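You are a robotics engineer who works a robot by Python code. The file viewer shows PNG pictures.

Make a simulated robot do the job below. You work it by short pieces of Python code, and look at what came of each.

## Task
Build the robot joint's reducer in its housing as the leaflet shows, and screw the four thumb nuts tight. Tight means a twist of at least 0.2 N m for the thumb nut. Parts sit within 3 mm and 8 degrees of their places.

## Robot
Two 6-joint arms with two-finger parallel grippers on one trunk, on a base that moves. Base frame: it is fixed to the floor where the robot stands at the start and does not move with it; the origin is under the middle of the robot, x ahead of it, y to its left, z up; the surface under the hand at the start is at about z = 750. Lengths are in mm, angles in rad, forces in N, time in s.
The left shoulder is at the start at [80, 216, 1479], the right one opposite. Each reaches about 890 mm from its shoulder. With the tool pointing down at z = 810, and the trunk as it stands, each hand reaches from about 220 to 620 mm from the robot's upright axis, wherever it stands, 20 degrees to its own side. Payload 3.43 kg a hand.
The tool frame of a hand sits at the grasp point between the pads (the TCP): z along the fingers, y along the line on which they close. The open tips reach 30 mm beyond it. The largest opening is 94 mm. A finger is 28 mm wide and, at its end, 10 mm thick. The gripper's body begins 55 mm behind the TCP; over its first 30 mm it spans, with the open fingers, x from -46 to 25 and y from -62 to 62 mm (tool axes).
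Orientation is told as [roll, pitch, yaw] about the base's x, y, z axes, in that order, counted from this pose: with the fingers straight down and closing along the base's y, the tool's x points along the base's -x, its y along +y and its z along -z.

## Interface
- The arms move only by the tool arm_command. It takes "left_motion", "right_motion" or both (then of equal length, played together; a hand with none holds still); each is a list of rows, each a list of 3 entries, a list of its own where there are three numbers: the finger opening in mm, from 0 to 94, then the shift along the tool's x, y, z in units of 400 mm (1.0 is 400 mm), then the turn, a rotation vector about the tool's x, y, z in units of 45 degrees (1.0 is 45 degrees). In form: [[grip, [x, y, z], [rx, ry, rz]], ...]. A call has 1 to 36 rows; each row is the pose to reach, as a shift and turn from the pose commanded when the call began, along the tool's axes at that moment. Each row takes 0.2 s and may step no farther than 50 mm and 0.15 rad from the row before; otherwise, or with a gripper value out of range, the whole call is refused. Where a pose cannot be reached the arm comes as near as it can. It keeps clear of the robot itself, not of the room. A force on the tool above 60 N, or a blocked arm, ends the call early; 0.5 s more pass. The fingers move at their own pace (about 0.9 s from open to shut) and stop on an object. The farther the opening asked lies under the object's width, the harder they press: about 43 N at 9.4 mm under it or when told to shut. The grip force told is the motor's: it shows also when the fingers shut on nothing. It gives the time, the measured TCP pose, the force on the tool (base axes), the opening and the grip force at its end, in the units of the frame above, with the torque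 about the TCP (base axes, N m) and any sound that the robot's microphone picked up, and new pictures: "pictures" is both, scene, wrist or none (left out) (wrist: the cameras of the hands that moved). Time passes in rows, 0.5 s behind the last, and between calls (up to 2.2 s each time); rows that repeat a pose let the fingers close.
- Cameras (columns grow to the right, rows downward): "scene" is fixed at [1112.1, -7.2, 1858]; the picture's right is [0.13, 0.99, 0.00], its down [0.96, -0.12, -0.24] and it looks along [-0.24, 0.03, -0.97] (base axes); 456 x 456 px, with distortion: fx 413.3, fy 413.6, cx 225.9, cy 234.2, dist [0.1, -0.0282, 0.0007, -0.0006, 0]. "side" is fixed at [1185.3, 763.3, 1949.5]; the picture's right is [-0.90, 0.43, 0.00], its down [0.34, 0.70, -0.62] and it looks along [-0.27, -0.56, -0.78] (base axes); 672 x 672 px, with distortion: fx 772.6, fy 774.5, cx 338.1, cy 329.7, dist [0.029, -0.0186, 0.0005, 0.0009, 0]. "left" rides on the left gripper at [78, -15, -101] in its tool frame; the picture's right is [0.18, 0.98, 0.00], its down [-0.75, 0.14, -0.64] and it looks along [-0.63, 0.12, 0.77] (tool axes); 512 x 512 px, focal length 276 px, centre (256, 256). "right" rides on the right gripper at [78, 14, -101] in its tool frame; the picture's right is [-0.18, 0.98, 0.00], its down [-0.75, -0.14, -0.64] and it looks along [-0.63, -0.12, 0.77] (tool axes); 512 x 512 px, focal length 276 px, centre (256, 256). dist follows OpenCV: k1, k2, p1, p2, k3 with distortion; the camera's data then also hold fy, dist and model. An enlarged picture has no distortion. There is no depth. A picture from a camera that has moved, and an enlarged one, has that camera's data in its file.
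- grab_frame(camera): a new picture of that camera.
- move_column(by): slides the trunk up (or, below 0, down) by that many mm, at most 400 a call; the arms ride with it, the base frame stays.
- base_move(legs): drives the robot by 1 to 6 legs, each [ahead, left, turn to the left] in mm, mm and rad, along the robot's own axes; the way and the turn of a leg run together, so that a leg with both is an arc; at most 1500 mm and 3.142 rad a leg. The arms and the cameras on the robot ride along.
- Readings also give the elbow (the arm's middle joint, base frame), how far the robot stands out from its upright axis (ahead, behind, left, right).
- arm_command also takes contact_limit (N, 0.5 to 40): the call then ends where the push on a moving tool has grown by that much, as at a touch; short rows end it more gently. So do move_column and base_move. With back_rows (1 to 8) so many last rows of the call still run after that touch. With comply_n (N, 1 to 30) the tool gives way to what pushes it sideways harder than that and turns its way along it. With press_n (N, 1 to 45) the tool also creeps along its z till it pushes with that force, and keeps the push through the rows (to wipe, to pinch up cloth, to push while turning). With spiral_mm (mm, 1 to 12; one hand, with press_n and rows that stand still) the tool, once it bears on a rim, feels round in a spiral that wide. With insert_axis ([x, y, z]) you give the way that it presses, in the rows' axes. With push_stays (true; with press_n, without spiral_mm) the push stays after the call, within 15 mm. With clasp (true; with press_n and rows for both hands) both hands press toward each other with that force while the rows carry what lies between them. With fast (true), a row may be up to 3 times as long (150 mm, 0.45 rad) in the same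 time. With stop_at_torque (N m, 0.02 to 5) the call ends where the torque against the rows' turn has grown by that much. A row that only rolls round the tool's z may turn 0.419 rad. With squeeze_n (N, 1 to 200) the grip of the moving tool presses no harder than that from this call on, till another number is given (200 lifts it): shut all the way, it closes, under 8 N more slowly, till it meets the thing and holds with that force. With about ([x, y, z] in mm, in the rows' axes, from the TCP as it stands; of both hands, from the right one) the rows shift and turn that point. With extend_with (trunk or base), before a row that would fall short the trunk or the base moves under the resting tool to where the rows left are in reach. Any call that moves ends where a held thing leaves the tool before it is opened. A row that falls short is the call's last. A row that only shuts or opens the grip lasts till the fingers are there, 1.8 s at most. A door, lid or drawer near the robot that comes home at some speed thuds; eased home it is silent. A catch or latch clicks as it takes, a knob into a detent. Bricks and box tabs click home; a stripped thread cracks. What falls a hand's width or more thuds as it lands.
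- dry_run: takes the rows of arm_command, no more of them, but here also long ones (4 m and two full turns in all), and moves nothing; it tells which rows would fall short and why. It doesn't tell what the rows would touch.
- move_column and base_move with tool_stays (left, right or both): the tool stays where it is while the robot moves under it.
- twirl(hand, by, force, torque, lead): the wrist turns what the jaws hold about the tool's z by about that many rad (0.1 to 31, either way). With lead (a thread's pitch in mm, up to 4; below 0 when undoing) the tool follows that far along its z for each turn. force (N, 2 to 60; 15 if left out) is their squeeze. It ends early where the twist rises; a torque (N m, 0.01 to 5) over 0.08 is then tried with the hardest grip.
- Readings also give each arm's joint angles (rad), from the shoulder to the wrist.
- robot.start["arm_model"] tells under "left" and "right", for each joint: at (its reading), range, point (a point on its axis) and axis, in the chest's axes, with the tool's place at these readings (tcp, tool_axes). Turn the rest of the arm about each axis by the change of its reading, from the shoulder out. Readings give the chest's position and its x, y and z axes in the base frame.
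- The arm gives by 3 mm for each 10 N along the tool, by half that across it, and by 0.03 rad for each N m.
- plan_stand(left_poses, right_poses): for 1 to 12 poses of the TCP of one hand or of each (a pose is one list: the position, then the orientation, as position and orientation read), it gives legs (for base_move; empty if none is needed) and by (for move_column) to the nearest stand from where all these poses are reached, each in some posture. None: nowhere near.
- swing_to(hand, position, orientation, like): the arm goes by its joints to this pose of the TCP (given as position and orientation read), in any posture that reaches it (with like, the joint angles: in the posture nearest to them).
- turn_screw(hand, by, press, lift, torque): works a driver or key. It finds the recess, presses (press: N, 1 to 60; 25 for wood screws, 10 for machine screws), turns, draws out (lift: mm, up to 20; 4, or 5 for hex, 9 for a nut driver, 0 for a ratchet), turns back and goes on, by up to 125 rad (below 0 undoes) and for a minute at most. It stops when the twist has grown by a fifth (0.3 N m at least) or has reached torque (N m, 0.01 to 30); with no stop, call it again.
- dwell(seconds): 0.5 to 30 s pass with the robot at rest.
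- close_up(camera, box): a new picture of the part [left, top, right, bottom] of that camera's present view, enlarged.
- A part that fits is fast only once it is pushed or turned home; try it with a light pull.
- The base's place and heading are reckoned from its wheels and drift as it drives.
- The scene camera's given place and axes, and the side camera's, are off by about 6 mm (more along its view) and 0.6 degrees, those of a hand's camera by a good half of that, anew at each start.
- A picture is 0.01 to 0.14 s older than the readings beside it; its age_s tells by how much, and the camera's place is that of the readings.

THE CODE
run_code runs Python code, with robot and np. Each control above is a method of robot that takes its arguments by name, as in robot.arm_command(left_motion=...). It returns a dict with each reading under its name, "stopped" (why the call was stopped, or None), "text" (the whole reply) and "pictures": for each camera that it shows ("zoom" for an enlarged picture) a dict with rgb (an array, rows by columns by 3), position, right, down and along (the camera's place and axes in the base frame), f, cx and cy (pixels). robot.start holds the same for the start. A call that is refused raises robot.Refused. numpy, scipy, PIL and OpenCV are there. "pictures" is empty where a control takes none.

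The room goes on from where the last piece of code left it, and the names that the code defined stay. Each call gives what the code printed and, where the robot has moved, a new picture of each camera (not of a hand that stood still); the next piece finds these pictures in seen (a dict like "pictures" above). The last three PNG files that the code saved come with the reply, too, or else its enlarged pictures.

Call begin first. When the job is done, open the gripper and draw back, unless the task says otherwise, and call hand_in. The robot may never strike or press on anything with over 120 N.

Request:
begin()

```text
The code runs in /workdir/runs/start0.
time: 0.0
left_position: [635.1, 175.1, 1036.2]
left_orientation: [0.001, 0.002, 0.0]
left_contact_force: [-0.8, -0.5, -0.9]
left_wrist_torque: [0.01, -0.03, 0.01]
left_width: 93.9
left_grasp_force: 0.1
left_joint angles: [-0.075, 0.613, 0.0, 1.189, 0.0, -1.801, 0.075]
left_elbow: [317.0, 198.9, 1204.1]
right_position: [475.7, -223.8, 1023.3]
right_orientation: [0.0, 0.0, -0.001]
right_contact_force: [-0.9, 0.3, -0.2]
right_wrist_torque: [0.01, 0.0, 0.04]
right_width: 93.9
right_grasp_force: 0.1
right_joint angles: [0.017, 0.154, 0.0, 1.855, 0.0, -2.009, -0.017]
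right_elbow: [173.8, -217.9, 1124.8]
trunk travel left (down, up): [-811.0, 29.0]
robot x, y, heading: [-2.8, -0.1, 0.001]
stands out: [681.0, 332.0, 304.0, 305.0]
chest position: [0.0, 0.4, 1480.6]
chest axes: [[1.0, 0.0, -0.0003], [0.0, 1.0, 0.0], [0.0003, 0.0, 1.0]]
at 0 s; pictures: scene, right, left, side
```

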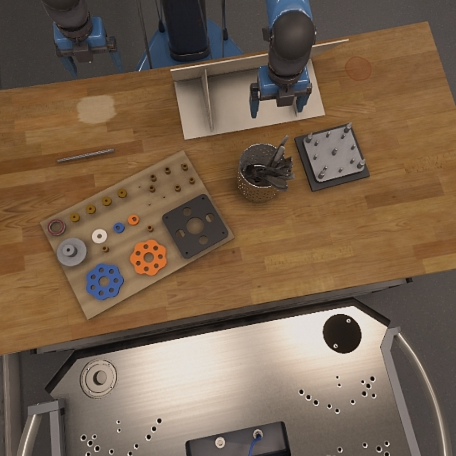

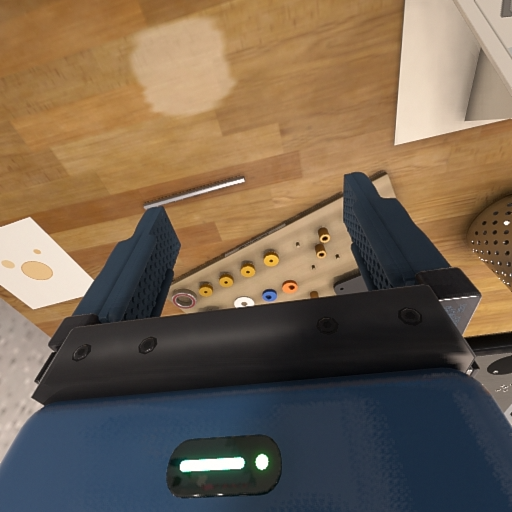

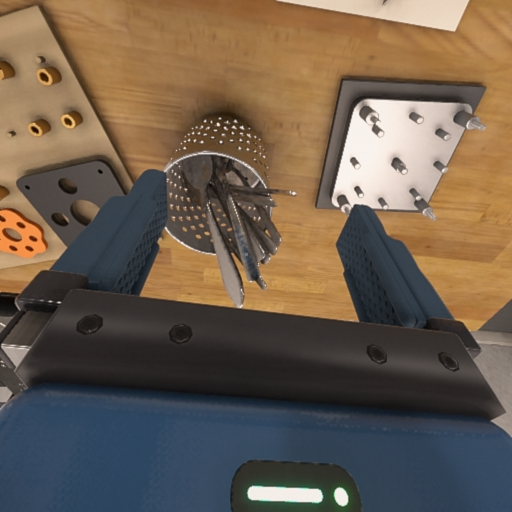

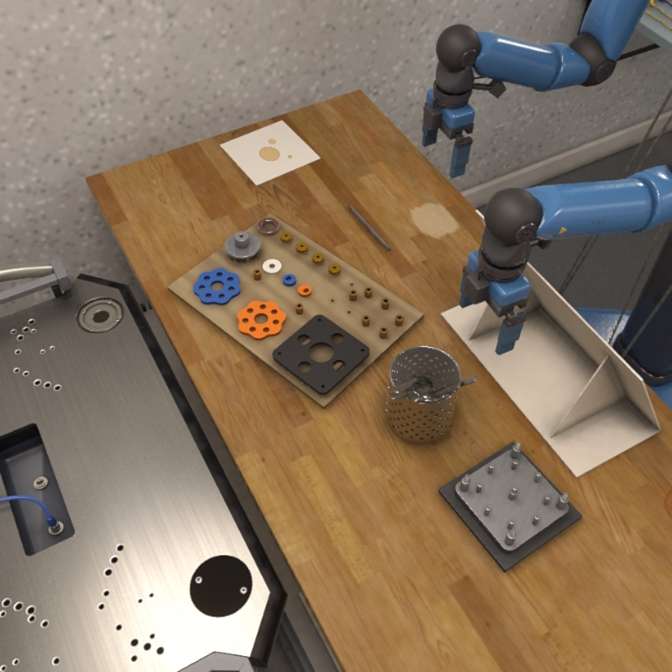

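```python
from PIL import Image
import cv2, json
def save(p,name):
    Image.fromarray(p['rgb'] if isinstance(p,dict) else p).save(name)
print(robot.start.keys())
print(robot.start['arm_model'])
r=robot.close_up(camera='side',box=[160,190,430,420]); save(r['pictures']['zoom'],'a.png'); print(r['text'])
r=robot.close_up(camera='side',box=[430,425,590,585]); save(r['pictures']['zoom'],'b.png')
r=robot.close_up(camera='scene',box=[30,130,240,330]); save(r['pictures']['zoom'],'c.png')
print({k:v for k,v in r['pictures']['zoom'].items() if k!='rgb'}, r['pictures']['zoom']['rgb'].shape)
```

```text
dict_keys(['stopped', 'text', 'time', 'left_position', 'left_orientation', 'left_contact_force', 'left_wrist_torque', 'left_width', 'left_grasp_force', 'left_joint angles', 'left_elbow', 'right_position', 'right_orientation', 'right_contact_force', 'right_wrist_torque', 'right_width', 'right_grasp_force', 'right_joint angles', 'right_elbow', 'trunk travel left (down, up)', 'robot x, y, heading', 'stands out', 'chest position', 'chest axes', 'pictures', 'arm_model'])
{'left': {'at': [-0.0747, 0.61209, 0.0, 1.18927, 0.0, -1.80135, 0.0754], 'range': [[-1.8675, 1.8675], [-1.15192, 2.16421], [0.0, 0.0], [0.03491, 2.56563], [-2.86234, 2.86234], [-2.00713, 2.00713], [-3.00197, 3.00197]], 'point': [[79.6, 215.6, 102.1], [79.6, 215.6, 0.2], [141.9, 211.0, -88.7], [317.6, 197.8, -275.1], [424.7, 189.8, -287.8], [634.3, 174.1, -238.4], [634.3, 174.1, -308.4]], 'axis': [[-0.0003, 0.0, 1.0], [-0.0747, -0.9972, 0.0], [0.0, 0.0, 0.0], [-0.0747, -0.9972, 0.0], [-0.9707, 0.0727, -0.2288], [-0.0747, -0.9972, 0.0], [-0.0004, 0.0, 1.0]], 'slides': [False, False, False, False, False, False, False], 'tcp': [634.4, 174.1, -443.4], 'tool_axes': [[-1.0, -0.0006, -0.0004], [-0.0006, 1.0, 0.0], [0.0004, 0.0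, -1.0]]}, 'right': {'at': [0.01798, 0.15376, 0.0, 1.85528, -0.00017, -2.00905, -0.01798], 'range': [[-1.8675, 1.8675], [-1.15192, 2.16421], [0.0, 0.0], [0.03491, 2.56563], [-2.86234, 2.86234], [-2.00713, 2.00713], [-3.00197, 3.00197]], 'point': [[79.6, -215.6, 102.1], [79.6, -215.6, 0.2], [96.3, -215.9, -107.2], [171.8, -217.3, -352.2], [279.5, -219.2, -342.6], [474.9, -222.7, -250.9], [475.0, -222.7, -320.9]], 'axis': [[0.0003, 0.0, -1.0], [-0.0179, -0.9998, 0.0], [0.0, 0.0, 0.0], [-0.0179, -0.9998, 0.0], [0.9053, -0.0162, 0.4245], [-0.0179, -0.9998, 0.0001], [0.0002, -0.0001, -1.0]], 'slides': [False, False, False, False, False, False, False], 'tcp': [475.0, -222.7, -455.9], 'tool_axes': [[-1.0, 0.0, -0.0002], [0.0, 1.0, -0.0001], [0.0002, -0.0001, -1.0]]}}
2.49 times; it has an f, cx and cy of its own
{'position': array([1112.1,   -7.2, 1858. ]), 'right': array([0.1251, 0.9921, 0.    ]), 'down': array([ 0.9636, -0.1215, -0.2381]), 'along': array([-0.2362,  0.0298, -0.9712]), 'f': 915.2, 'cx': 424.8, 'cy': 237.1, 'age_s': 0.115} (456, 456, 3)
at 0 s; pictures: a.png, b.png, c.png
```

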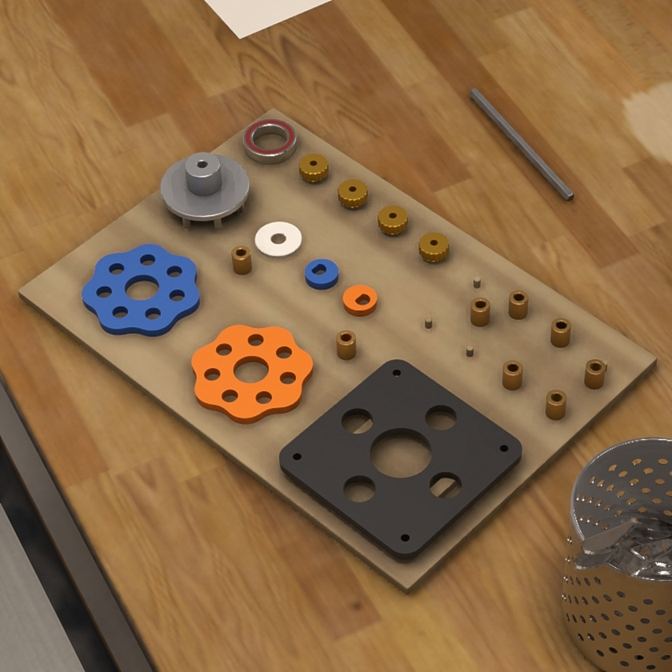

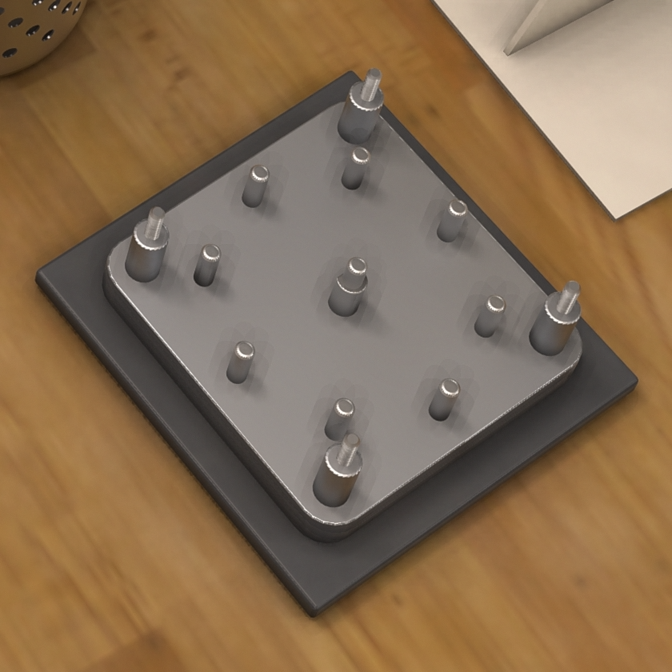

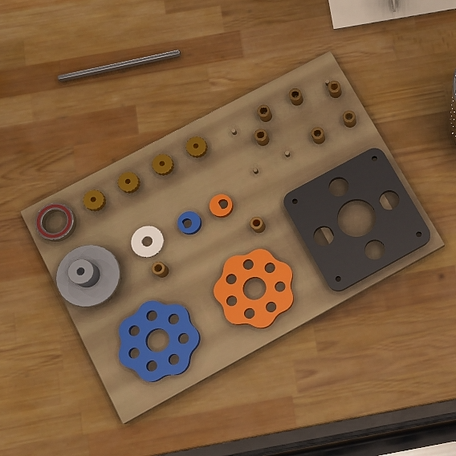

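```python
from scipy.spatial.transform import Rotation as Rot
def ray(p,u,v):
    if 'dist' in p and p['dist'] is not None:
        K=np.array([[p['f'],0,p['cx']],[0,p.get('fy',p['f']),p['cy']],[0,0,1]])
        x,y=cv2.undistortPoints(np.array([[[u,v]]],float),K,np.array(p['dist'],float))[0,0]
    else:
        x=(u-p['cx'])/p['f']; y=(v-p['cy'])/p.get('fy',p['f'])
    d=x*np.array(p['right'])+y*np.array(p['down'])+np.array(p['along'])
    return np.array(p['position'],float), d/np.linalg.norm(d)
def onz(p,u,v,z):
    o,d=ray(p,u,v); return o+d*(z-o[2])/d[2]
def proj(p,X):
    X=np.array(X,float)-p['position']
    c=np.array([X@p['right'],X@p['down'],X@p['along']])
    if 'dist' in p and p['dist'] is not None:
        K=np.array([[p['f'],0,p['cx']],[0,p.get('fy',p['f']),p['cy']],[0,0,1]])
        return cv2.projectPoints(c[None],np.zeros(3),np.zeros(3),K,np.array(p['dist'],float))[0][0,0]
    return np.array([p['cx']+p['f']*c[0]/c[2],p['cy']+p.get('fy',p['f'])*c[1]/c[2]])
def tri(obs):
    A=np.zeros((3,3));b=np.zeros(3)
    for p,u,v in obs:
        o,d=ray(p,u,v);M=np.eye(3)-np.outer(d,d);A+=M;b+=M@o
    X=np.linalg.solve(A,b)
    return X,[round(float(np.linalg.norm(np.cross(X-ray(p,u,v)[0],ray(p,u,v)[1]))),2) for p,u,v in obs]
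np.set_printoptions(precision=2,suppress=True,linewidth=150)
P0=robot.start['pictures']
for k in P0: print(k,{a:b for a,b in P0[k].items() if a!='rgb'})
S=P0['scene'];D=P0['side']
for n,(u,v) in dict(standA=(184,139),standB=(325,117),house=(333,153),cup=(259,182),trayA=(40,223),trayB=(183,151),trayC=(234,237),trayD=(87,319),tabL=(0,90),tabR=(428,22),tabF=(456,268)).items(): print(n,onz(S,u,v,750))
print(tri([(S,184,139),(D,441,315)]),tri([(S,325,117),(D,579,475)]))
r=robot.close_up(camera='side',box=[420,230,672,482]); save(r['pictures']['zoom'],'a.png')
r=robot.close_up(camera='scene',box=[160,0,360,200]); save(r['pictures']['zoom'],'b.png')
r=robot.close_up(camera='side',box=[210,100,330,220]); save(r['pictures']['zoom'],'c.png')
```

```text
scene {'position': array([1112.1,   -7.2, 1858. ]), 'right': array([0.13, 0.99, 0.  ]), 'down': array([ 0.96, -0.12, -0.24]), 'along': array([-0.24,  0.03, -0.97]), 'f': 413.3, 'cx': 225.9, 'cy': 234.2, 'fy': 413.6, 'dist': array([ 0.1 , -0.03,  0.  , -0.  ,  0.  ]), 'model': 'radial', 'age_s': 0.115}
right {'position': array([ 396.6, -208.1, 1123. ]), 'right': array([0.18, 0.98, 0.  ]), 'down': array([ 0.75, -0.14,  0.64]), 'along': array([ 0.63, -0.12, -0.77]), 'f': 276.2, 'cx': 256.0, 'cy': 256.0, 'age_s': 0.12}
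left {'position': array([ 558.7,  158.8, 1138. ]), 'right': array([-0.18,  0.98, -0.  ]), 'down': array([0.75, 0.14, 0.64]), 'along': array([ 0.63,  0.12, -0.77]), 'f': 276.2, 'cx': 256.0, 'cy': 256.0, 'age_s': 0.118}
side {'position': array([1185.3,  763.3, 1949.5]), 'right': array([-0.9 ,  0.43,  0.  ]), 'down': array([ 0.34,  0.7 , -0.62]), 'along': array([-0.27, -0.56, -0.78]), 'f': 772.6, 'cx': 338.1, 'cy': 329.7, 'fy': 774.5, 'dist': array([ 0.03, -0.02,  0.  ,  0.  ,  0.  ]), 'model': 'radial', 'age_s': 0.115}
standA [544.83 -58.38 750.  ]
standB [528.55 358.94 750.  ]
house [643.03 361.98 750.  ]
cup [702.91 139.27 750.  ]
trayA [ 747.9  -472.04  750.  ]
trayB [581.74 -65.18 750.  ]
trayC [853.3   47.95 750.  ]
trayD [1021.79 -358.44  750.  ]
tabL [ 332.26 -570.46  750.  ]
tabR [264.02 715.72 750.  ]
tabF [1009.28  617.44  750.  ]
(array([546.42, -59.03, 732.98]), [9.16, 9.16]) (array([524.55, 362.68, 737.46]), [2.3, 2.3])
at 0 s; pictures: a.png, b.png, c.png
```

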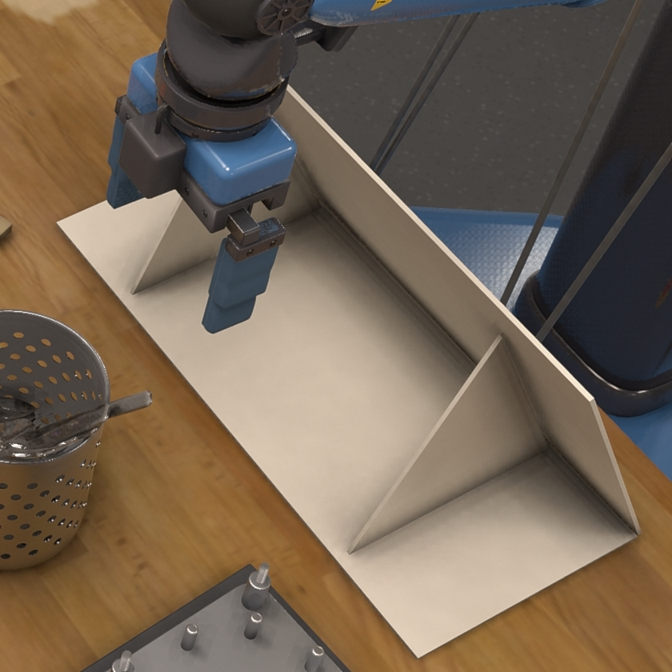

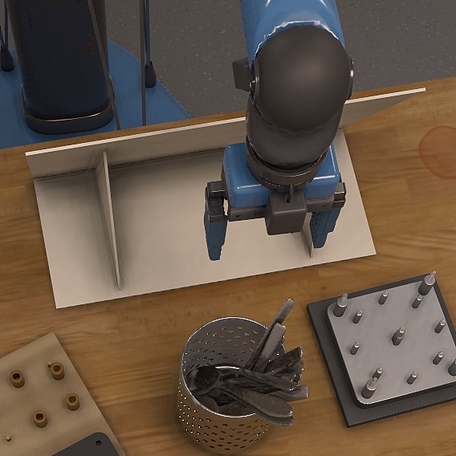

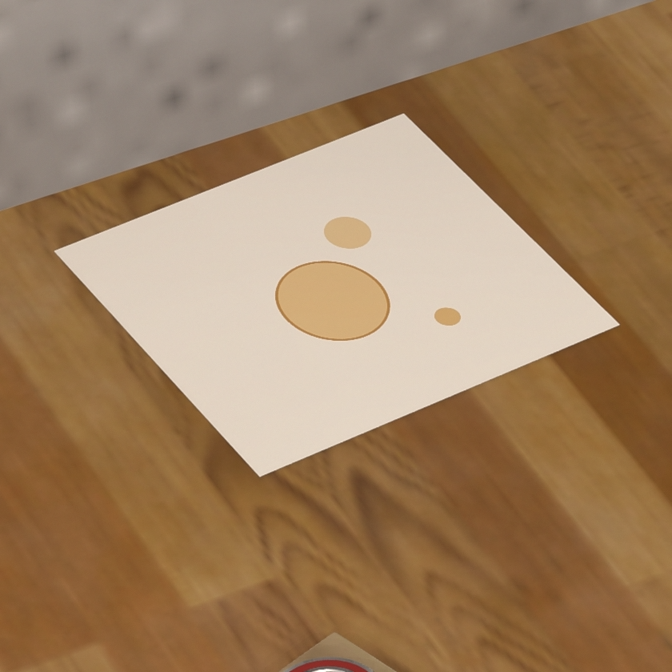

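```python
za=robot.close_up(camera='side',box=[420,230,672,482])['pictures']['zoom']
zb=robot.close_up(camera='scene',box=[160,0,360,200])['pictures']['zoom']
print('top left(+y)',tri([(za,594,401),(zb,425,89)]))
print('bottom +y',onz(za,637,532,745))
print('front +y',tri([(za,419,657),(zb,376,254)]))
print('front -y',tri([(za,57,222),(zb,56,308)]))
print('top -y',onz(zb,27,153,1000))
r=robot.close_up(camera='right',box=[340,0,512,172]); save(r['pictures']['zoom'],'a.png')
```

```text
top left(+y) (array([481.05, 361.47, 999.99]), [6.45, 6.45])
bottom +y [346.46 353.94 745.  ]
front +y (array([523.85, 363.25, 737.57]), [7.46, 7.46])
front -y (array([549.77, -57.73, 740.44]), [7.7, 7.7])
top -y [ 496.92  -58.   1000.  ]
at 0 s; pictures: a.png
```

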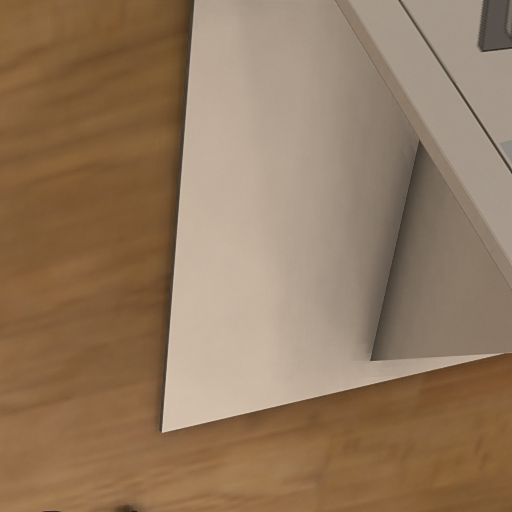

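```python
R0=np.diag([-1.,1,-1])
def RPY(r,p,y): return Rot.from_euler('xyz',[r,p,y]).as_matrix()@R0
def toRPY(R): return Rot.from_matrix(R@R0).as_euler('xyz')
def Rd(yaw_deg,pitch_deg=0,roll_deg=0): return RPY(np.radians(roll_deg),np.radians(pitch_deg),np.radians(yaw_deg))
class St: pass
st=St(); st.r=robot.start; st.grip={'left':94.,'right':94.}
def meas(h,r=None):
    r=r or st.r
    return np.array(r[h+'_position'],float),RPY(*r[h+'_orientation'])
st.cmd={h:meas(h) for h in('left','right')}
def upd(r):
    if 'left_position' in r: st.r=r
    return r
def resync(*hs):
    for h in hs or ('left','right'): st.cmd[h]=meas(h)
def row(h,p,R,g,base=None):
    p0,Ra=base or st.cmd[h]
    return [float(g),[float(x) for x in Ra.T@(np.array(p,float)-p0)/400],[float(x) for x in Rot.from_matrix(Ra.T@R).as_rotvec()/(np.pi/4)]]
def interp(a,b,step=30,astep=0.12,nmin=1):
    (p0,Ra),(p1,Rb)=a,b
    rv=Rot.from_matrix(Ra.T@Rb).as_rotvec()
    n=int(max(nmin,np.ceil(np.linalg.norm(p1-p0)/step),np.ceil(np.linalg.norm(rv)/astep)))
    return [(p0+(p1-p0)*i/n,Ra@Rot.from_rotvec(rv*i/n).as_matrix()) for i in range(1,n+1)]
def brief(h,r=None):
    r=r or st.r
    return f"{h} t={r['time']:.0f} p={np.array(r[h+'_position'])} rpy={np.degrees(r[h+'_orientation'])} F={np.array(r[h+'_contact_force'])} T={np.array(r[h+'_wrist_torque'])} w={r[h+'_width']} g={r[h+'_grasp_force']} stop={r['stopped']}"
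def dry(h,p,R,step=45):
    ps=interp(st.cmd[h],(np.array(p,float),R),step,0.14)
    if len(ps)>36: ps=[ps[i] for i in np.linspace(0,len(ps)-1,36).astype(int)]
    return robot.dry_run(**{h+'_motion':[row(h,a,b,st.grip[h]) for a,b in ps]})
AM=robot.start['arm_model']
def fk(h,q):
    m=AM[h];R=np.eye(3);t=np.zeros(3);pts=[]
    for i in range(7):
        P=R@np.array(m['point'][i])+t;pts.append(P)
        a=np.array(m['axis'][i],float)
        if np.linalg.norm(a)>0:
            Q=Rot.from_rotvec(R@a/np.linalg.norm(a)*(q[i]-m['at'][i])).as_matrix()
            R=Q@R;t=Q@(t-P)+P
    return R@np.array(m['tcp'])+t,R@np.array(m['tool_axes']).T,np.array(pts)
from scipy.optimize import least_squares
def ik(h,p,R,base=(0,0,0),cz=1480.6,q0=None):
    Rb=Rot.from_euler('z',base[2]).as_matrix();c=np.array([base[0],base[1],cz])
    pc=Rb.T@(np.array(p)-c);Rc=Rb.T@R
    idx=[0,1,3,4,5,6];rg=np.array(AM[h]['range'])[idx]
    def f(x):
        q=np.zeros(7);q[idx]=x;a,b,_=fk(h,q)
        return np.r_[a-pc,200*Rot.from_matrix(b@Rc.T).as_rotvec()]
    x0=np.clip(np.array(q0 if q0 is not None else [0,0.6,0,1.0,0,-1.6,0])[idx],rg[:,0]+.01,rg[:,1]-.01)
    s=least_squares(f,x0,bounds=(rg[:,0],rg[:,1]))
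    q=np.zeros(7);q[idx]=s.x
    return q,np.linalg.norm(s.fun),fk(h,q)[2]@Rb.T+c
for p,R in [((320,61,1062),Rd(42,-35)),((300,20,1050),Rd(42,-40))]:
    print(ik('right',p,R)); print(dry('right',p,R)['text'])
```

```text
(array([-0.91, -0.24,  0.  ,  2.28, -0.1 , -1.44,  0.16]), np.float64(2.955070783630431e-13), array([[  79.6 , -215.6 , 1582.7 ],
       [  79.61, -215.62, 1480.8 ],
       [  63.88, -236.03, 1375.21],
       [  49.15, -255.27, 1119.98],
       [ 114.79, -170.27, 1132.65],
       [ 232.61,  -17.74, 1229.89],
       [ 262.48,    9.19, 1172.6 ]]))
every row is in reach
(array([-0.88, -0.44,  0.  ,  2.35, -0.1 , -1.22,  0.15]), np.float64(2.0894952233720548e-13), array([[  79.6 , -215.6 , 1582.7 ],
       [  79.61, -215.62, 1480.8 ],
       [  50.19, -251.11, 1382.37],
       [   2.92, -308.22, 1136.95],
       [  71.97, -224.99, 1135.58],
       [ 202.07,  -68.23, 1207.  ],
       [ 235.54,  -38.06, 1153.43]]))
every row is in reach
at 0 s; pictures: scene, side
```

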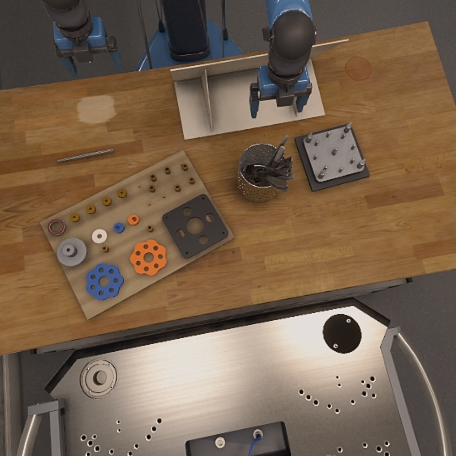

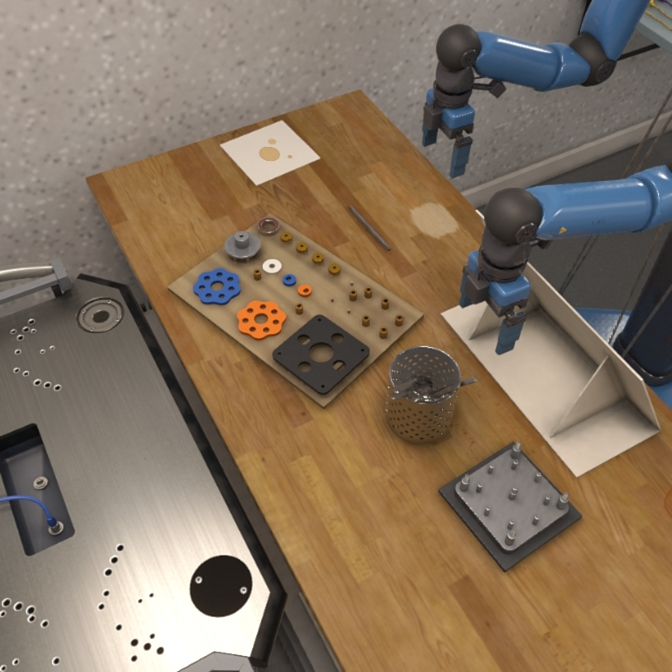

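```python
def path(h,wps,g=None,step=30,astep=0.12,hold=0,quiet=False,**kw):
    """wps: list of (pos,R)"""
    if g is not None: st.grip[h]=g
    ps=[];cur=st.cmd[h]
    for p,R in wps:
        nx=(np.array(p,float),cur[1] if R is None else R); ps+=interp(cur,nx,step,astep); cur=nx
    ps+=[ps[-1]]*hold
    while ps:
        ch,ps=ps[:36],ps[36:]
        r=upd(robot.arm_command(**{h+'_motion':[row(h,a,b,st.grip[h]) for a,b in ch]},**kw))
        st.cmd[h]=ch[-1]
        if r['stopped']:
            resync(h); break
    e=np.linalg.norm(meas(h)[0]-st.cmd[h][0])
    if not quiet or r['stopped'] or e>4: print(brief(h),'err=%.1f'%e)
    return r
def go(h,p,R=None,g=None,**kw): return path(h,[(p,R)],g,**kw)
r=path('right',[((360,-200,1040),Rd(10,-15)),((300,-60,1050),Rd(35,-35)),((305,40,1055),Rd(40,-38))])
print(r['text'])
```

```text
right t=3 p=[ 306.    42.4 1055.5] rpy=[ -0.17 -37.93  40.16] F=[ 1.2 -0.4 -0.4] T=[-0.03  0.02  0.01] w=93.9 g=0.0 stop=None err=2.6
time: 3.3
left_position: [635.1, 175.6, 1035.9]
left_orientation: [0.001, 0.002, 0.0]
left_contact_force: [0.9, 0.3, -0.8]
left_wrist_torque: [0.0, 0.0, 0.01]
left_width: 93.9
left_grasp_force: 0.1
left_joint angles: [-0.075, 0.611, 0.0, 1.19, 0.0, -1.801, 0.075]
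left_elbow: [317.0, 198.9, 1204.1]
right_position: [306.0, 42.4, 1055.5]
right_orientation: [-0.003, -0.662, 0.701]
right_contact_force: [1.2, -0.4, -0.4]
right_wrist_torque: [-0.03, 0.02, 0.01]
right_width: 93.9
right_grasp_force: 0.0
right_joint angles: [-0.944, -0.344, 0.0, 2.321, -0.157, -1.33, 0.23]
right_elbow: [28.5, -285.8, 1126.5]
right joints allow a turn about the tool's z of: [2.793, -3.142]
trunk travel left (down, up): [-811.0, 29.0]
robot x, y, heading: [-2.8, -0.1, 0.001]
stands out: [681.0, 332.0, 305.0, 365.0]
chest position: [-0.3, 0.9, 1479.4]
chest axes: [[1.0, 0.0, -0.0005], [0.0, 1.0, -0.0005], [0.0005, 0.0005, 1.0]]
at 3 s; pictures: scene, right, side
```

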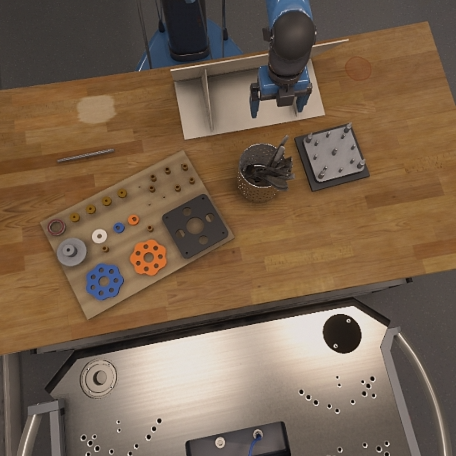

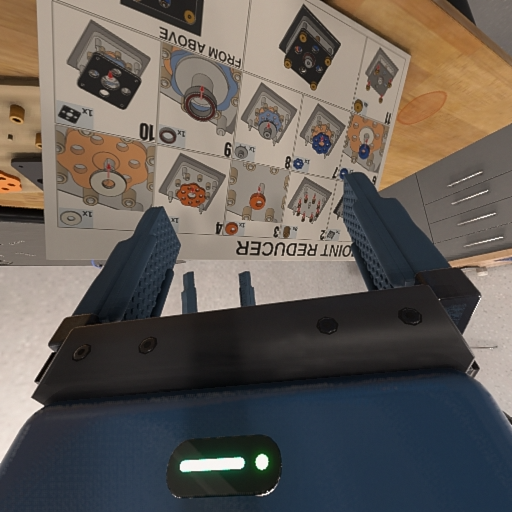

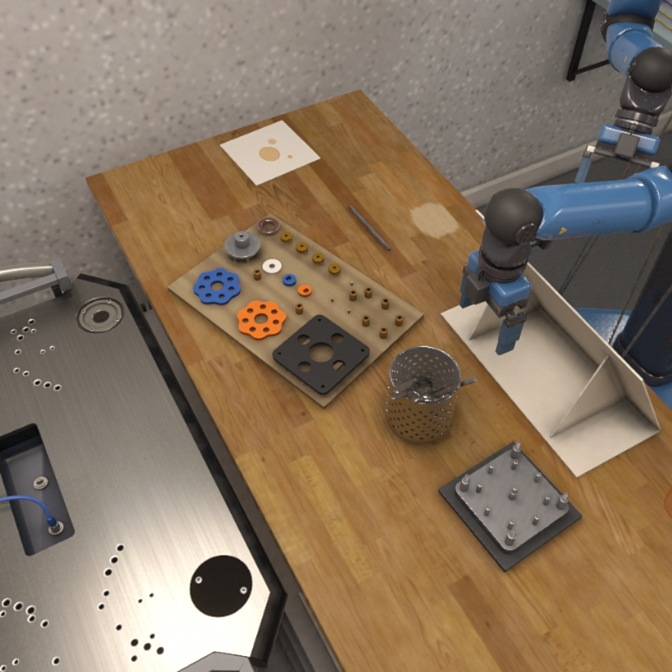

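```python
r=go('right',(305,90,1055),Rd(35,-45))
def zoom(cam,box,name=None,rot=False,scale=1):
    z=robot.close_up(camera=cam,box=[int(b) for b in box])['pictures']['zoom']
    if name:
        im=z['rgb'][::-1,::-1] if rot else z['rgb']
        if scale!=1: im=cv2.resize(np.ascontiguousarray(im),None,fx=scale,fy=scale,interpolation=cv2.INTER_CUBIC)
        save(np.ascontiguousarray(im),name)
    return z
def grab(cam): return robot.grab_frame(camera=cam)['pictures'][cam]
p=grab('right'); save(np.ascontiguousarray(p['rgb'][::-1,::-1]),'a.png')
```

```text
right t=4 p=[ 305.8   81.4 1055.4] rpy=[ -0.4  -43.49  36.38] F=[ 0.1 -0.6  0.3] T=[ 0.01 -0.04  0.  ] w=93.9 g=0.0 stop=None err=8.6
at 4 s; pictures: scene, right, side, a.png
```

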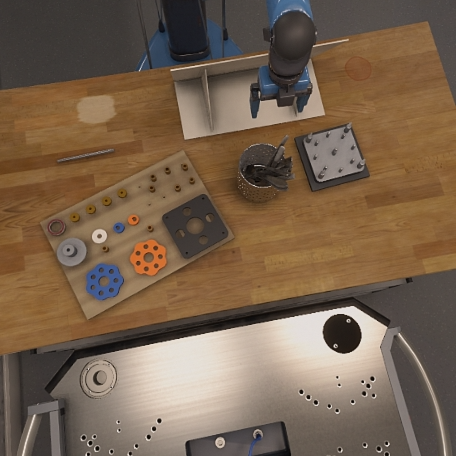

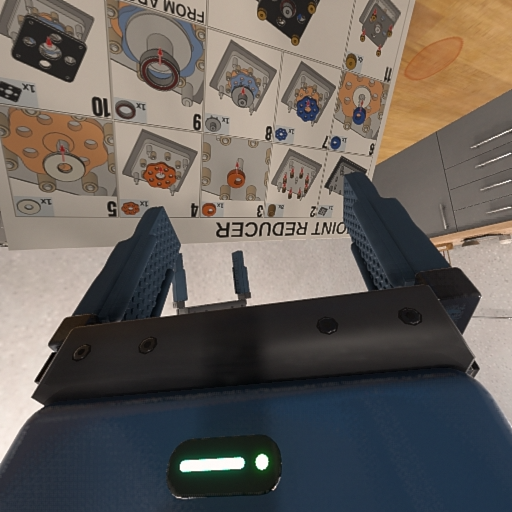

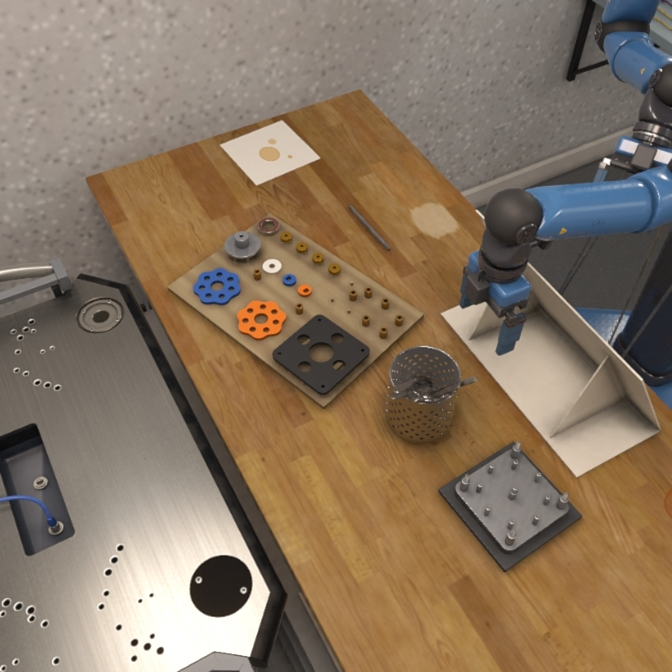

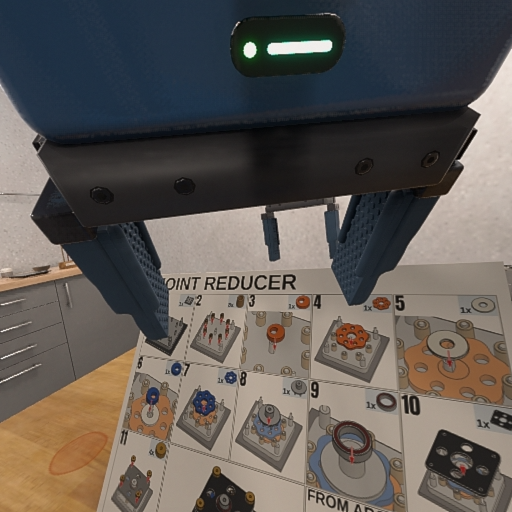

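```python
resync('right')
def projN(p,X):
    X=np.asarray(X,float)-p['position']
    x=X@p['right'];y=X@p['down'];z=X@p['along']
    x=x/z;y=y/z
    if p.get('dist') is not None:
        k1,k2,p1,p2,k3=p['dist'];r2=x*x+y*y;k=1+k1*r2+k2*r2*r2+k3*r2**3
        x,y=x*k+2*p1*x*y+p2*(r2+2*x*x),y*k+p1*(r2+2*y*y)+2*p2*x*y
    return np.stack([p['cx']+p['f']*x,p['cy']+p.get('fy',p['f'])*y],-1)
def rect(p,O,U,V,W,H,s):
    uu,vv=np.meshgrid(np.arange(int(W*s))/s,np.arange(int(H*s))/s)
    X=np.array(O)+uu[...,None]*U+vv[...,None]*V
    m=projN(p,X).astype(np.float32)
    return cv2.remap(p['rgb'],m[...,0],m[...,1],cv2.INTER_CUBIC)
BO=np.array([481,361,1000.]);BU=np.array([497,-58,1000.])-BO;BU/=np.linalg.norm(BU);BV=np.array([346,354,745.])-BO;BV-=BU*(BV@BU);BV/=np.linalg.norm(BV)
def boardview(cam,u0,v0,W,H,s,name):
    p=grab(cam);O=BO+u0*BU+v0*BV
    c=projN(p,np.array([O,O+W*BU,O+H*BV,O+W*BU+H*BV]))
    lo=np.clip(c.min(0)-2,0,511);hi=np.clip(c.max(0)+2,1,512)
    z=zoom(cam,[lo[0],lo[1],hi[0],hi[1]])
    im=rect(z,O,BU,BV,W,H,s)
    if name: save(im,name)
    return im
boardview('right',0,0,420,300,2.2,'a.png')
boardview('right',80,20,170,100,6,'b.png')
boardview('right',240,20,180,100,6,'c.png');
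```

```text
at 4 s; pictures: a.png, b.png, c.png
```

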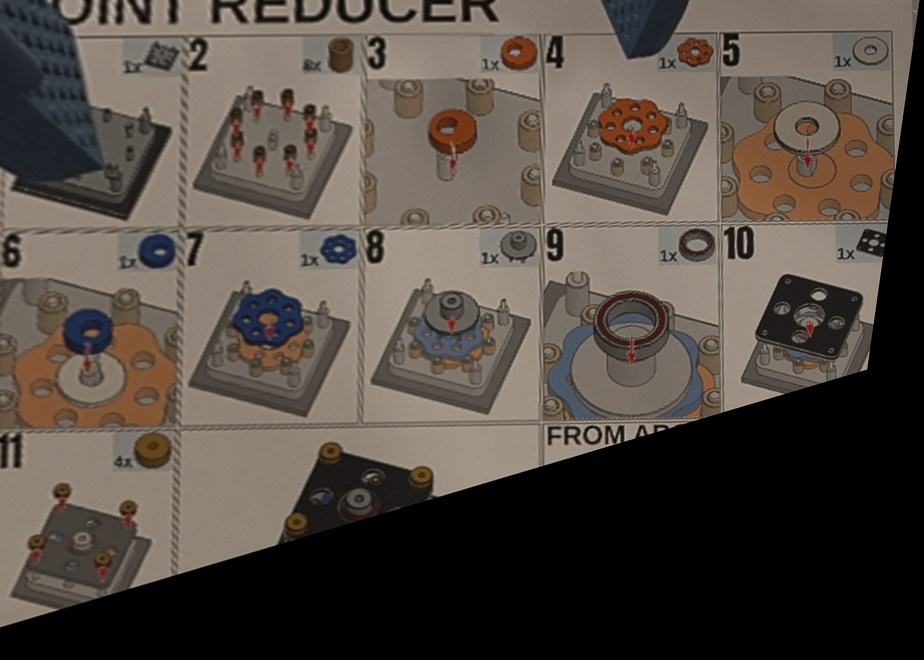

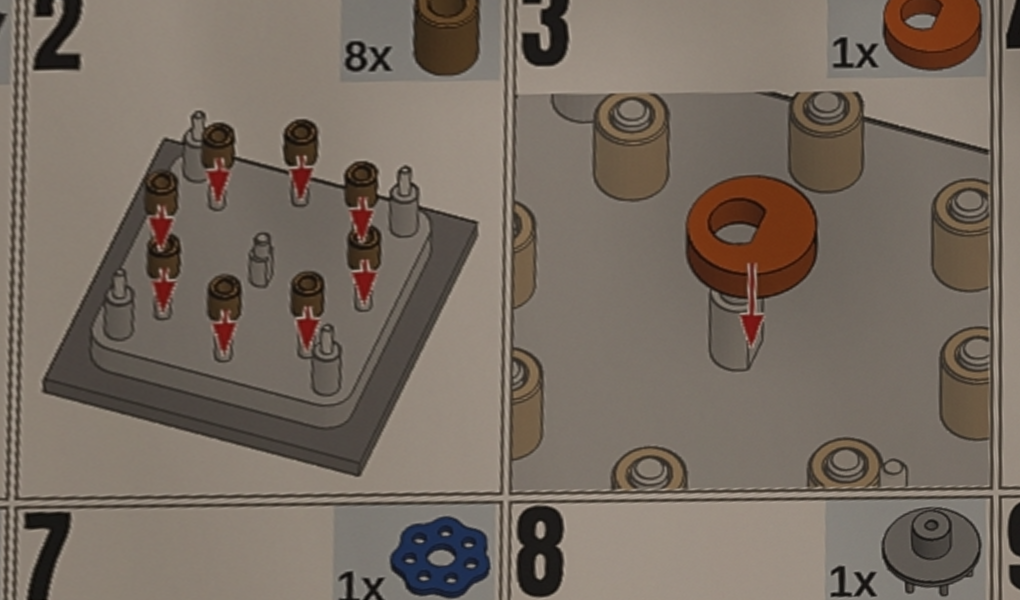

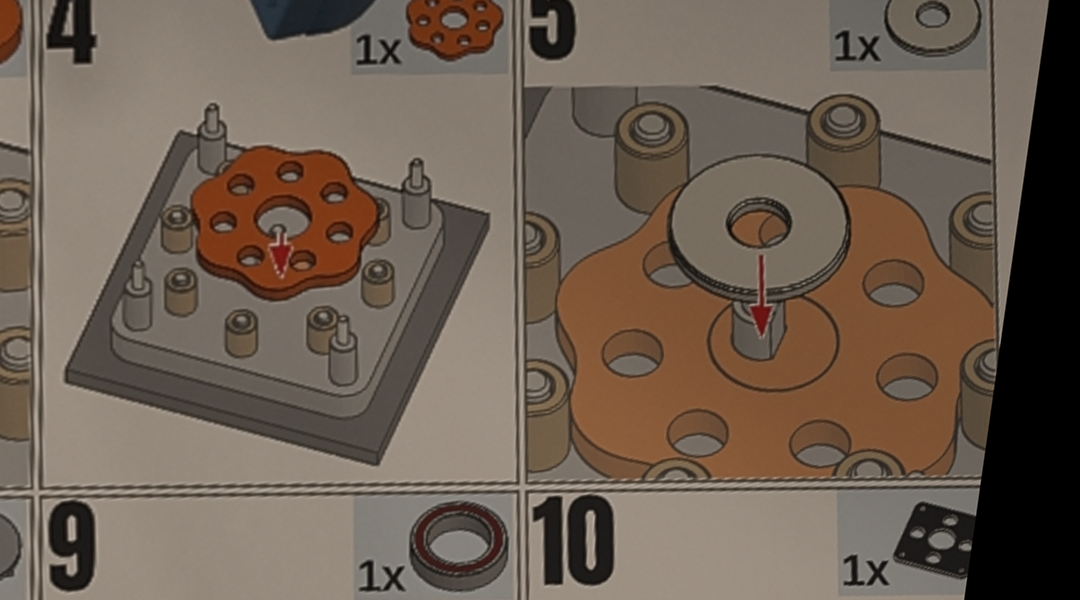

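```python
boardview('right',-8,100,175,100,6,'a.png')
boardview('right',160,100,175,100,6,'b.png');
r=go('right',(300,30,1030),Rd(25,-22))
boardview('right',-10,0,440,310,2.2,'c.png');
```

```text
right t=6 p=[ 299.3   28.  1030.4] rpy=[  0.46 -21.94  24.81] F=[ 0.  -0.5  0.2] T=[ 0.02  0.04 -0.03] w=93.9 g=0.1 stop=None err=2.2
at 5 s; pictures: scene, right, side, a.png, b.png, c.png
```

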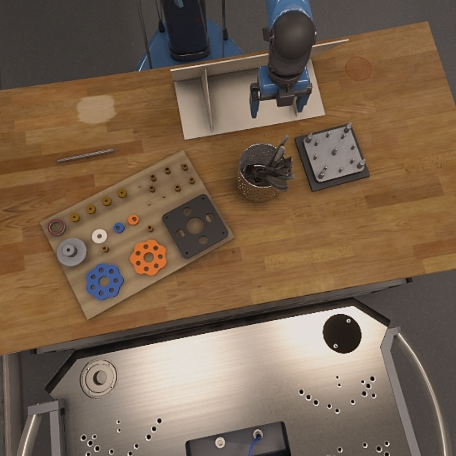

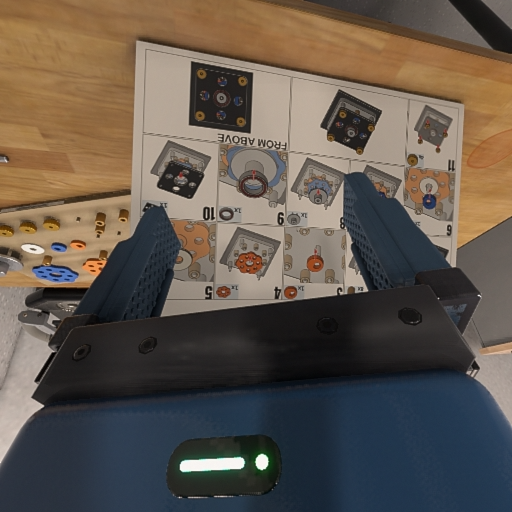

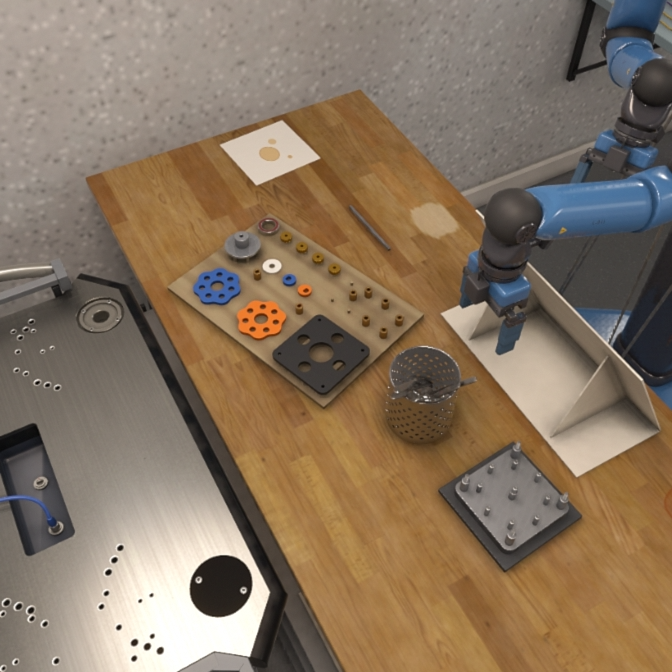

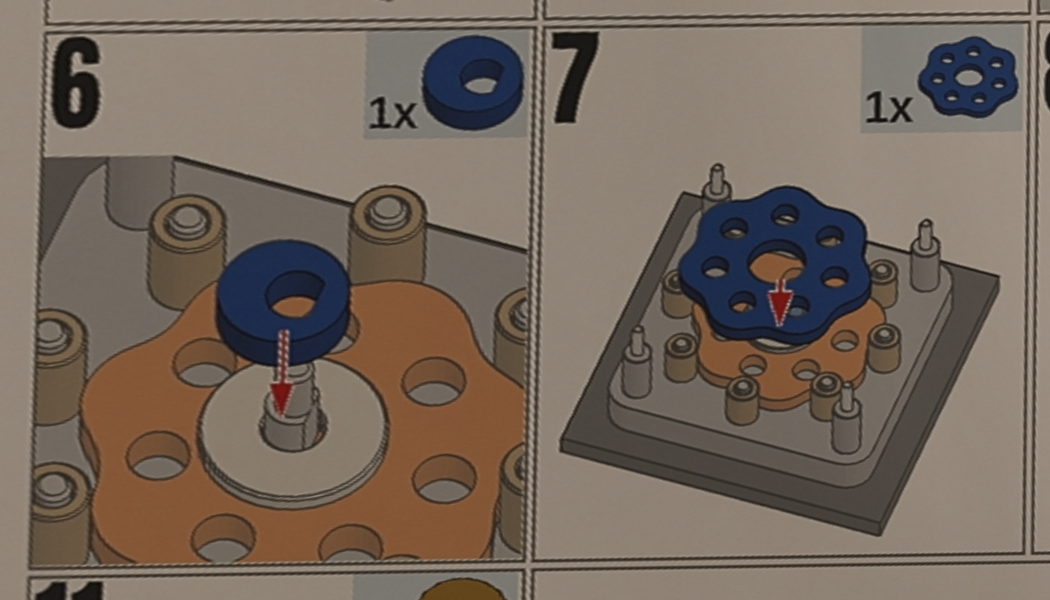

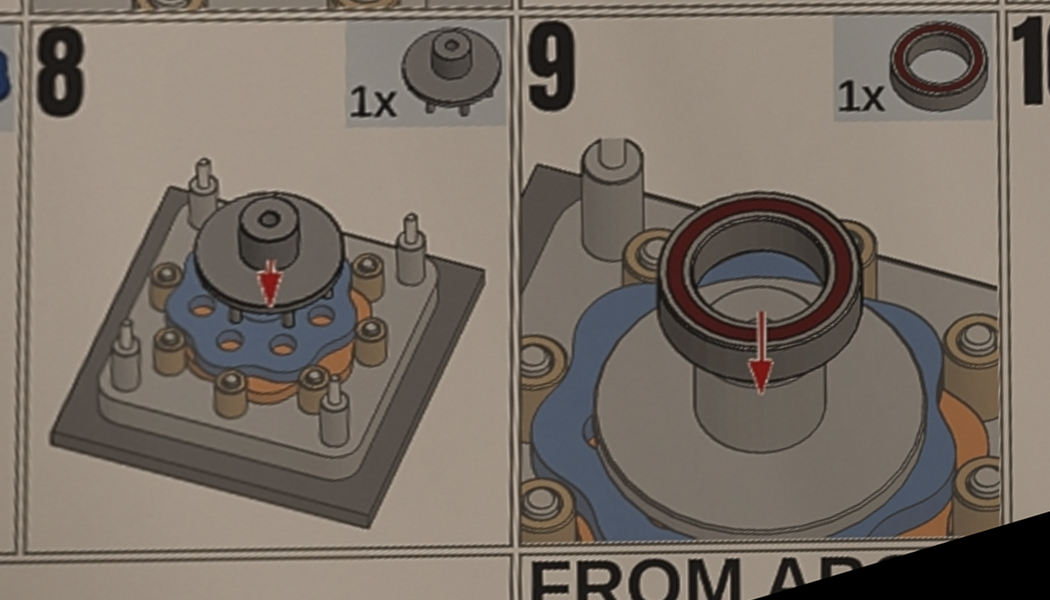

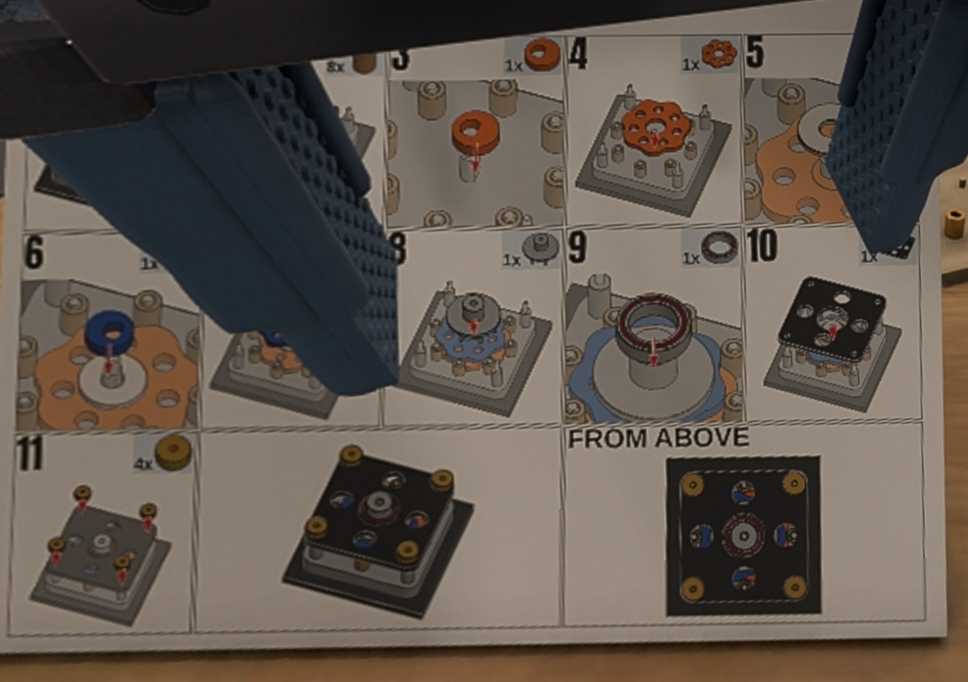

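```python
boardview('right',280,195,100,95,9,'a.png')
boardview('right',-8,195,230,95,5,'b.png');
boardview('right',240,100,180,95,6,'c.png');
```

```text
at 5 s; pictures: a.png, b.png, c.png
```

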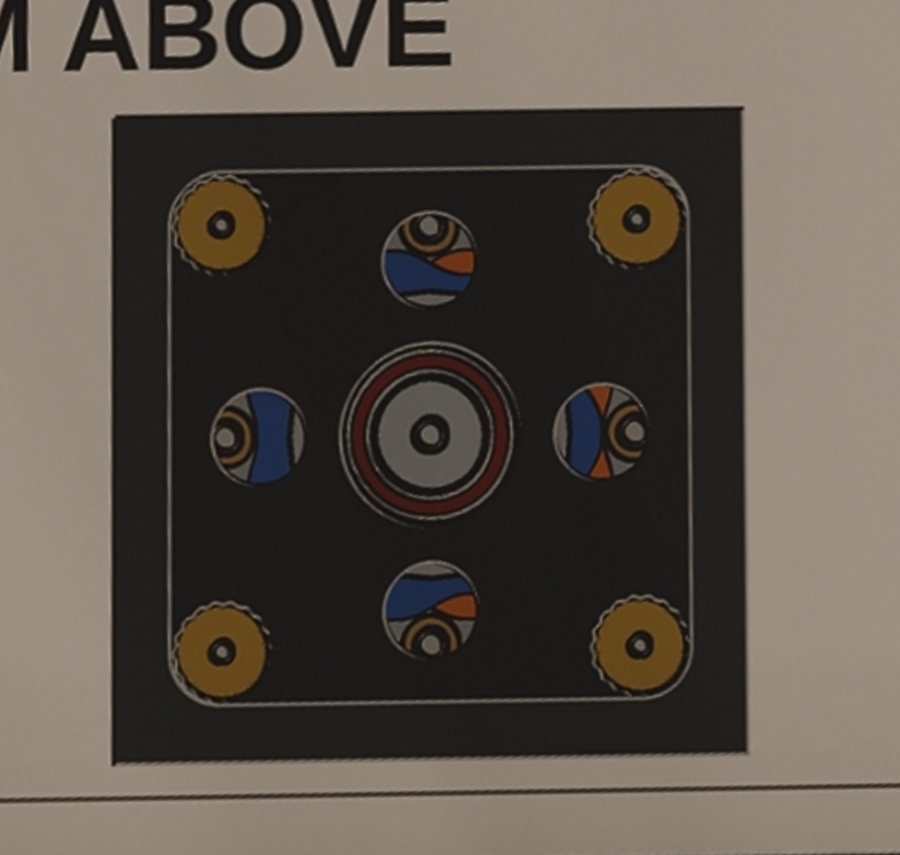

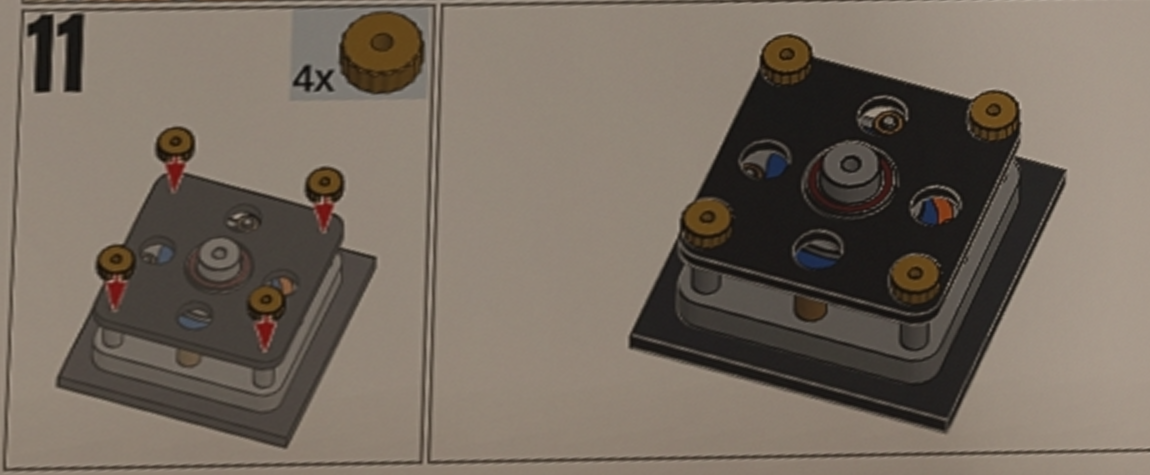

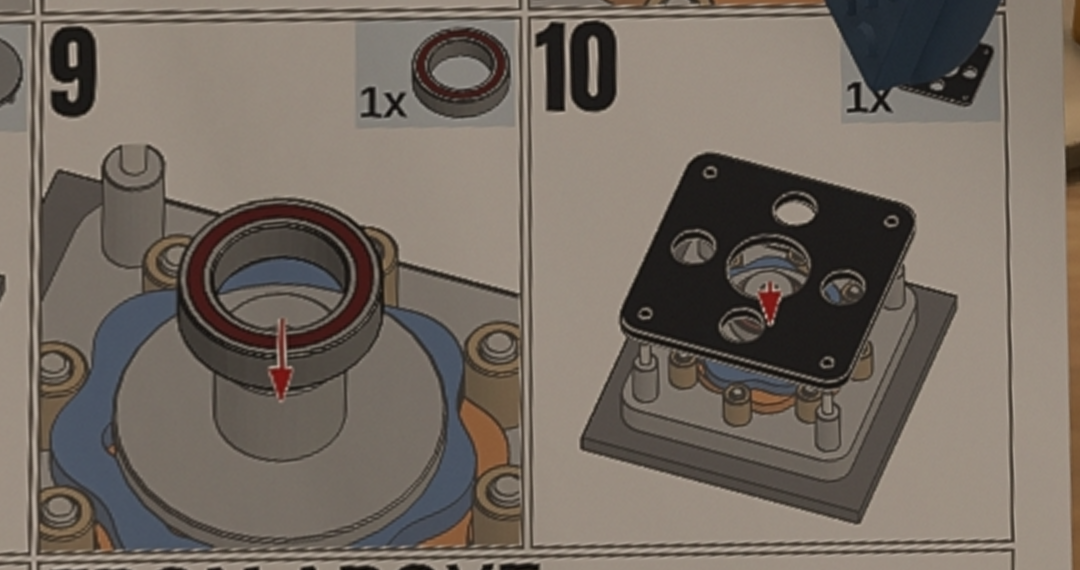

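```python
import time
r=path('right',[((300,-100,1030),Rd(10,-10)),((330,-260,950),Rd(0,0)),((300,-300,900),Rd(0,15))])
print(r['text'])
for hh in ('left','right'):
  print(robot.plan_stand(**{hh+'_poses':[[915,-310,790,0,0,0],[830,-400,790,0,0,0],[643,362,800,0,0,0]]})['text'])
print(robot.plan_stand(right_poses=[[915,-310,790,0,0,0],[830,-400,790,0,0,0]])['text'])
```

```text
right t=9 p=[ 299.4 -301.9  899.2] rpy=[ 0.29 14.9   0.11] F=[1.5 0.4 0.4] T=[-0.01  0.01 -0.01] w=93.9 g=0.1 stop=None err=2.1
time: 8.9
left_position: [635.2, 174.9, 1035.9]
left_orientation: [0.001, 0.002, 0.0]
left_contact_force: [0.7, 0.0, 0.3]
left_wrist_torque: [0.04, -0.02, 0.02]
left_width: 93.9
left_grasp_force: 0.0
left_joint angles: [-0.075, 0.611, 0.0, 1.19, 0.0, -1.801, 0.075]
left_elbow: [317.0, 198.9, 1204.1]
right_position: [299.4, -301.9, 899.2]
right_orientation: [0.005, 0.26, 0.002]
right_contact_force: [1.5, 0.4, 0.4]
right_wrist_torque: [-0.01, 0.01, -0.01]
right_width: 93.9
right_grasp_force: 0.1
right_joint angles: [0.311, -0.199, 0.0, 1.827, -0.077, -1.878, -0.323]
right_elbow: [46.3, -207.8, 1115.2]
right joints allow a turn about the tool's z of: [3.316, -2.618]
trunk travel left (down, up): [-811.0, 29.0]
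robot x, y, heading: [-2.8, -0.1, 0.001]
stands out: [681.0, 332.0, 304.0, 364.0]
chest position: [1.1, -0.3, 1479.5]
chest axes: [[1.0, 0.0, -0.0006], [0.0, 1.0, 0.0003], [0.0006, -0.0003, 1.0]]
legs: [[150.0, -300.0, 0.0], [0.0, 0.0, -0.524]]
by: -300.0
legs: None
by: None
legs: [[150.0, -75.0, 0.0], [0.0, 0.0, 0.524]]
by: -300.0
at 9 s; pictures: scene, right, side
```

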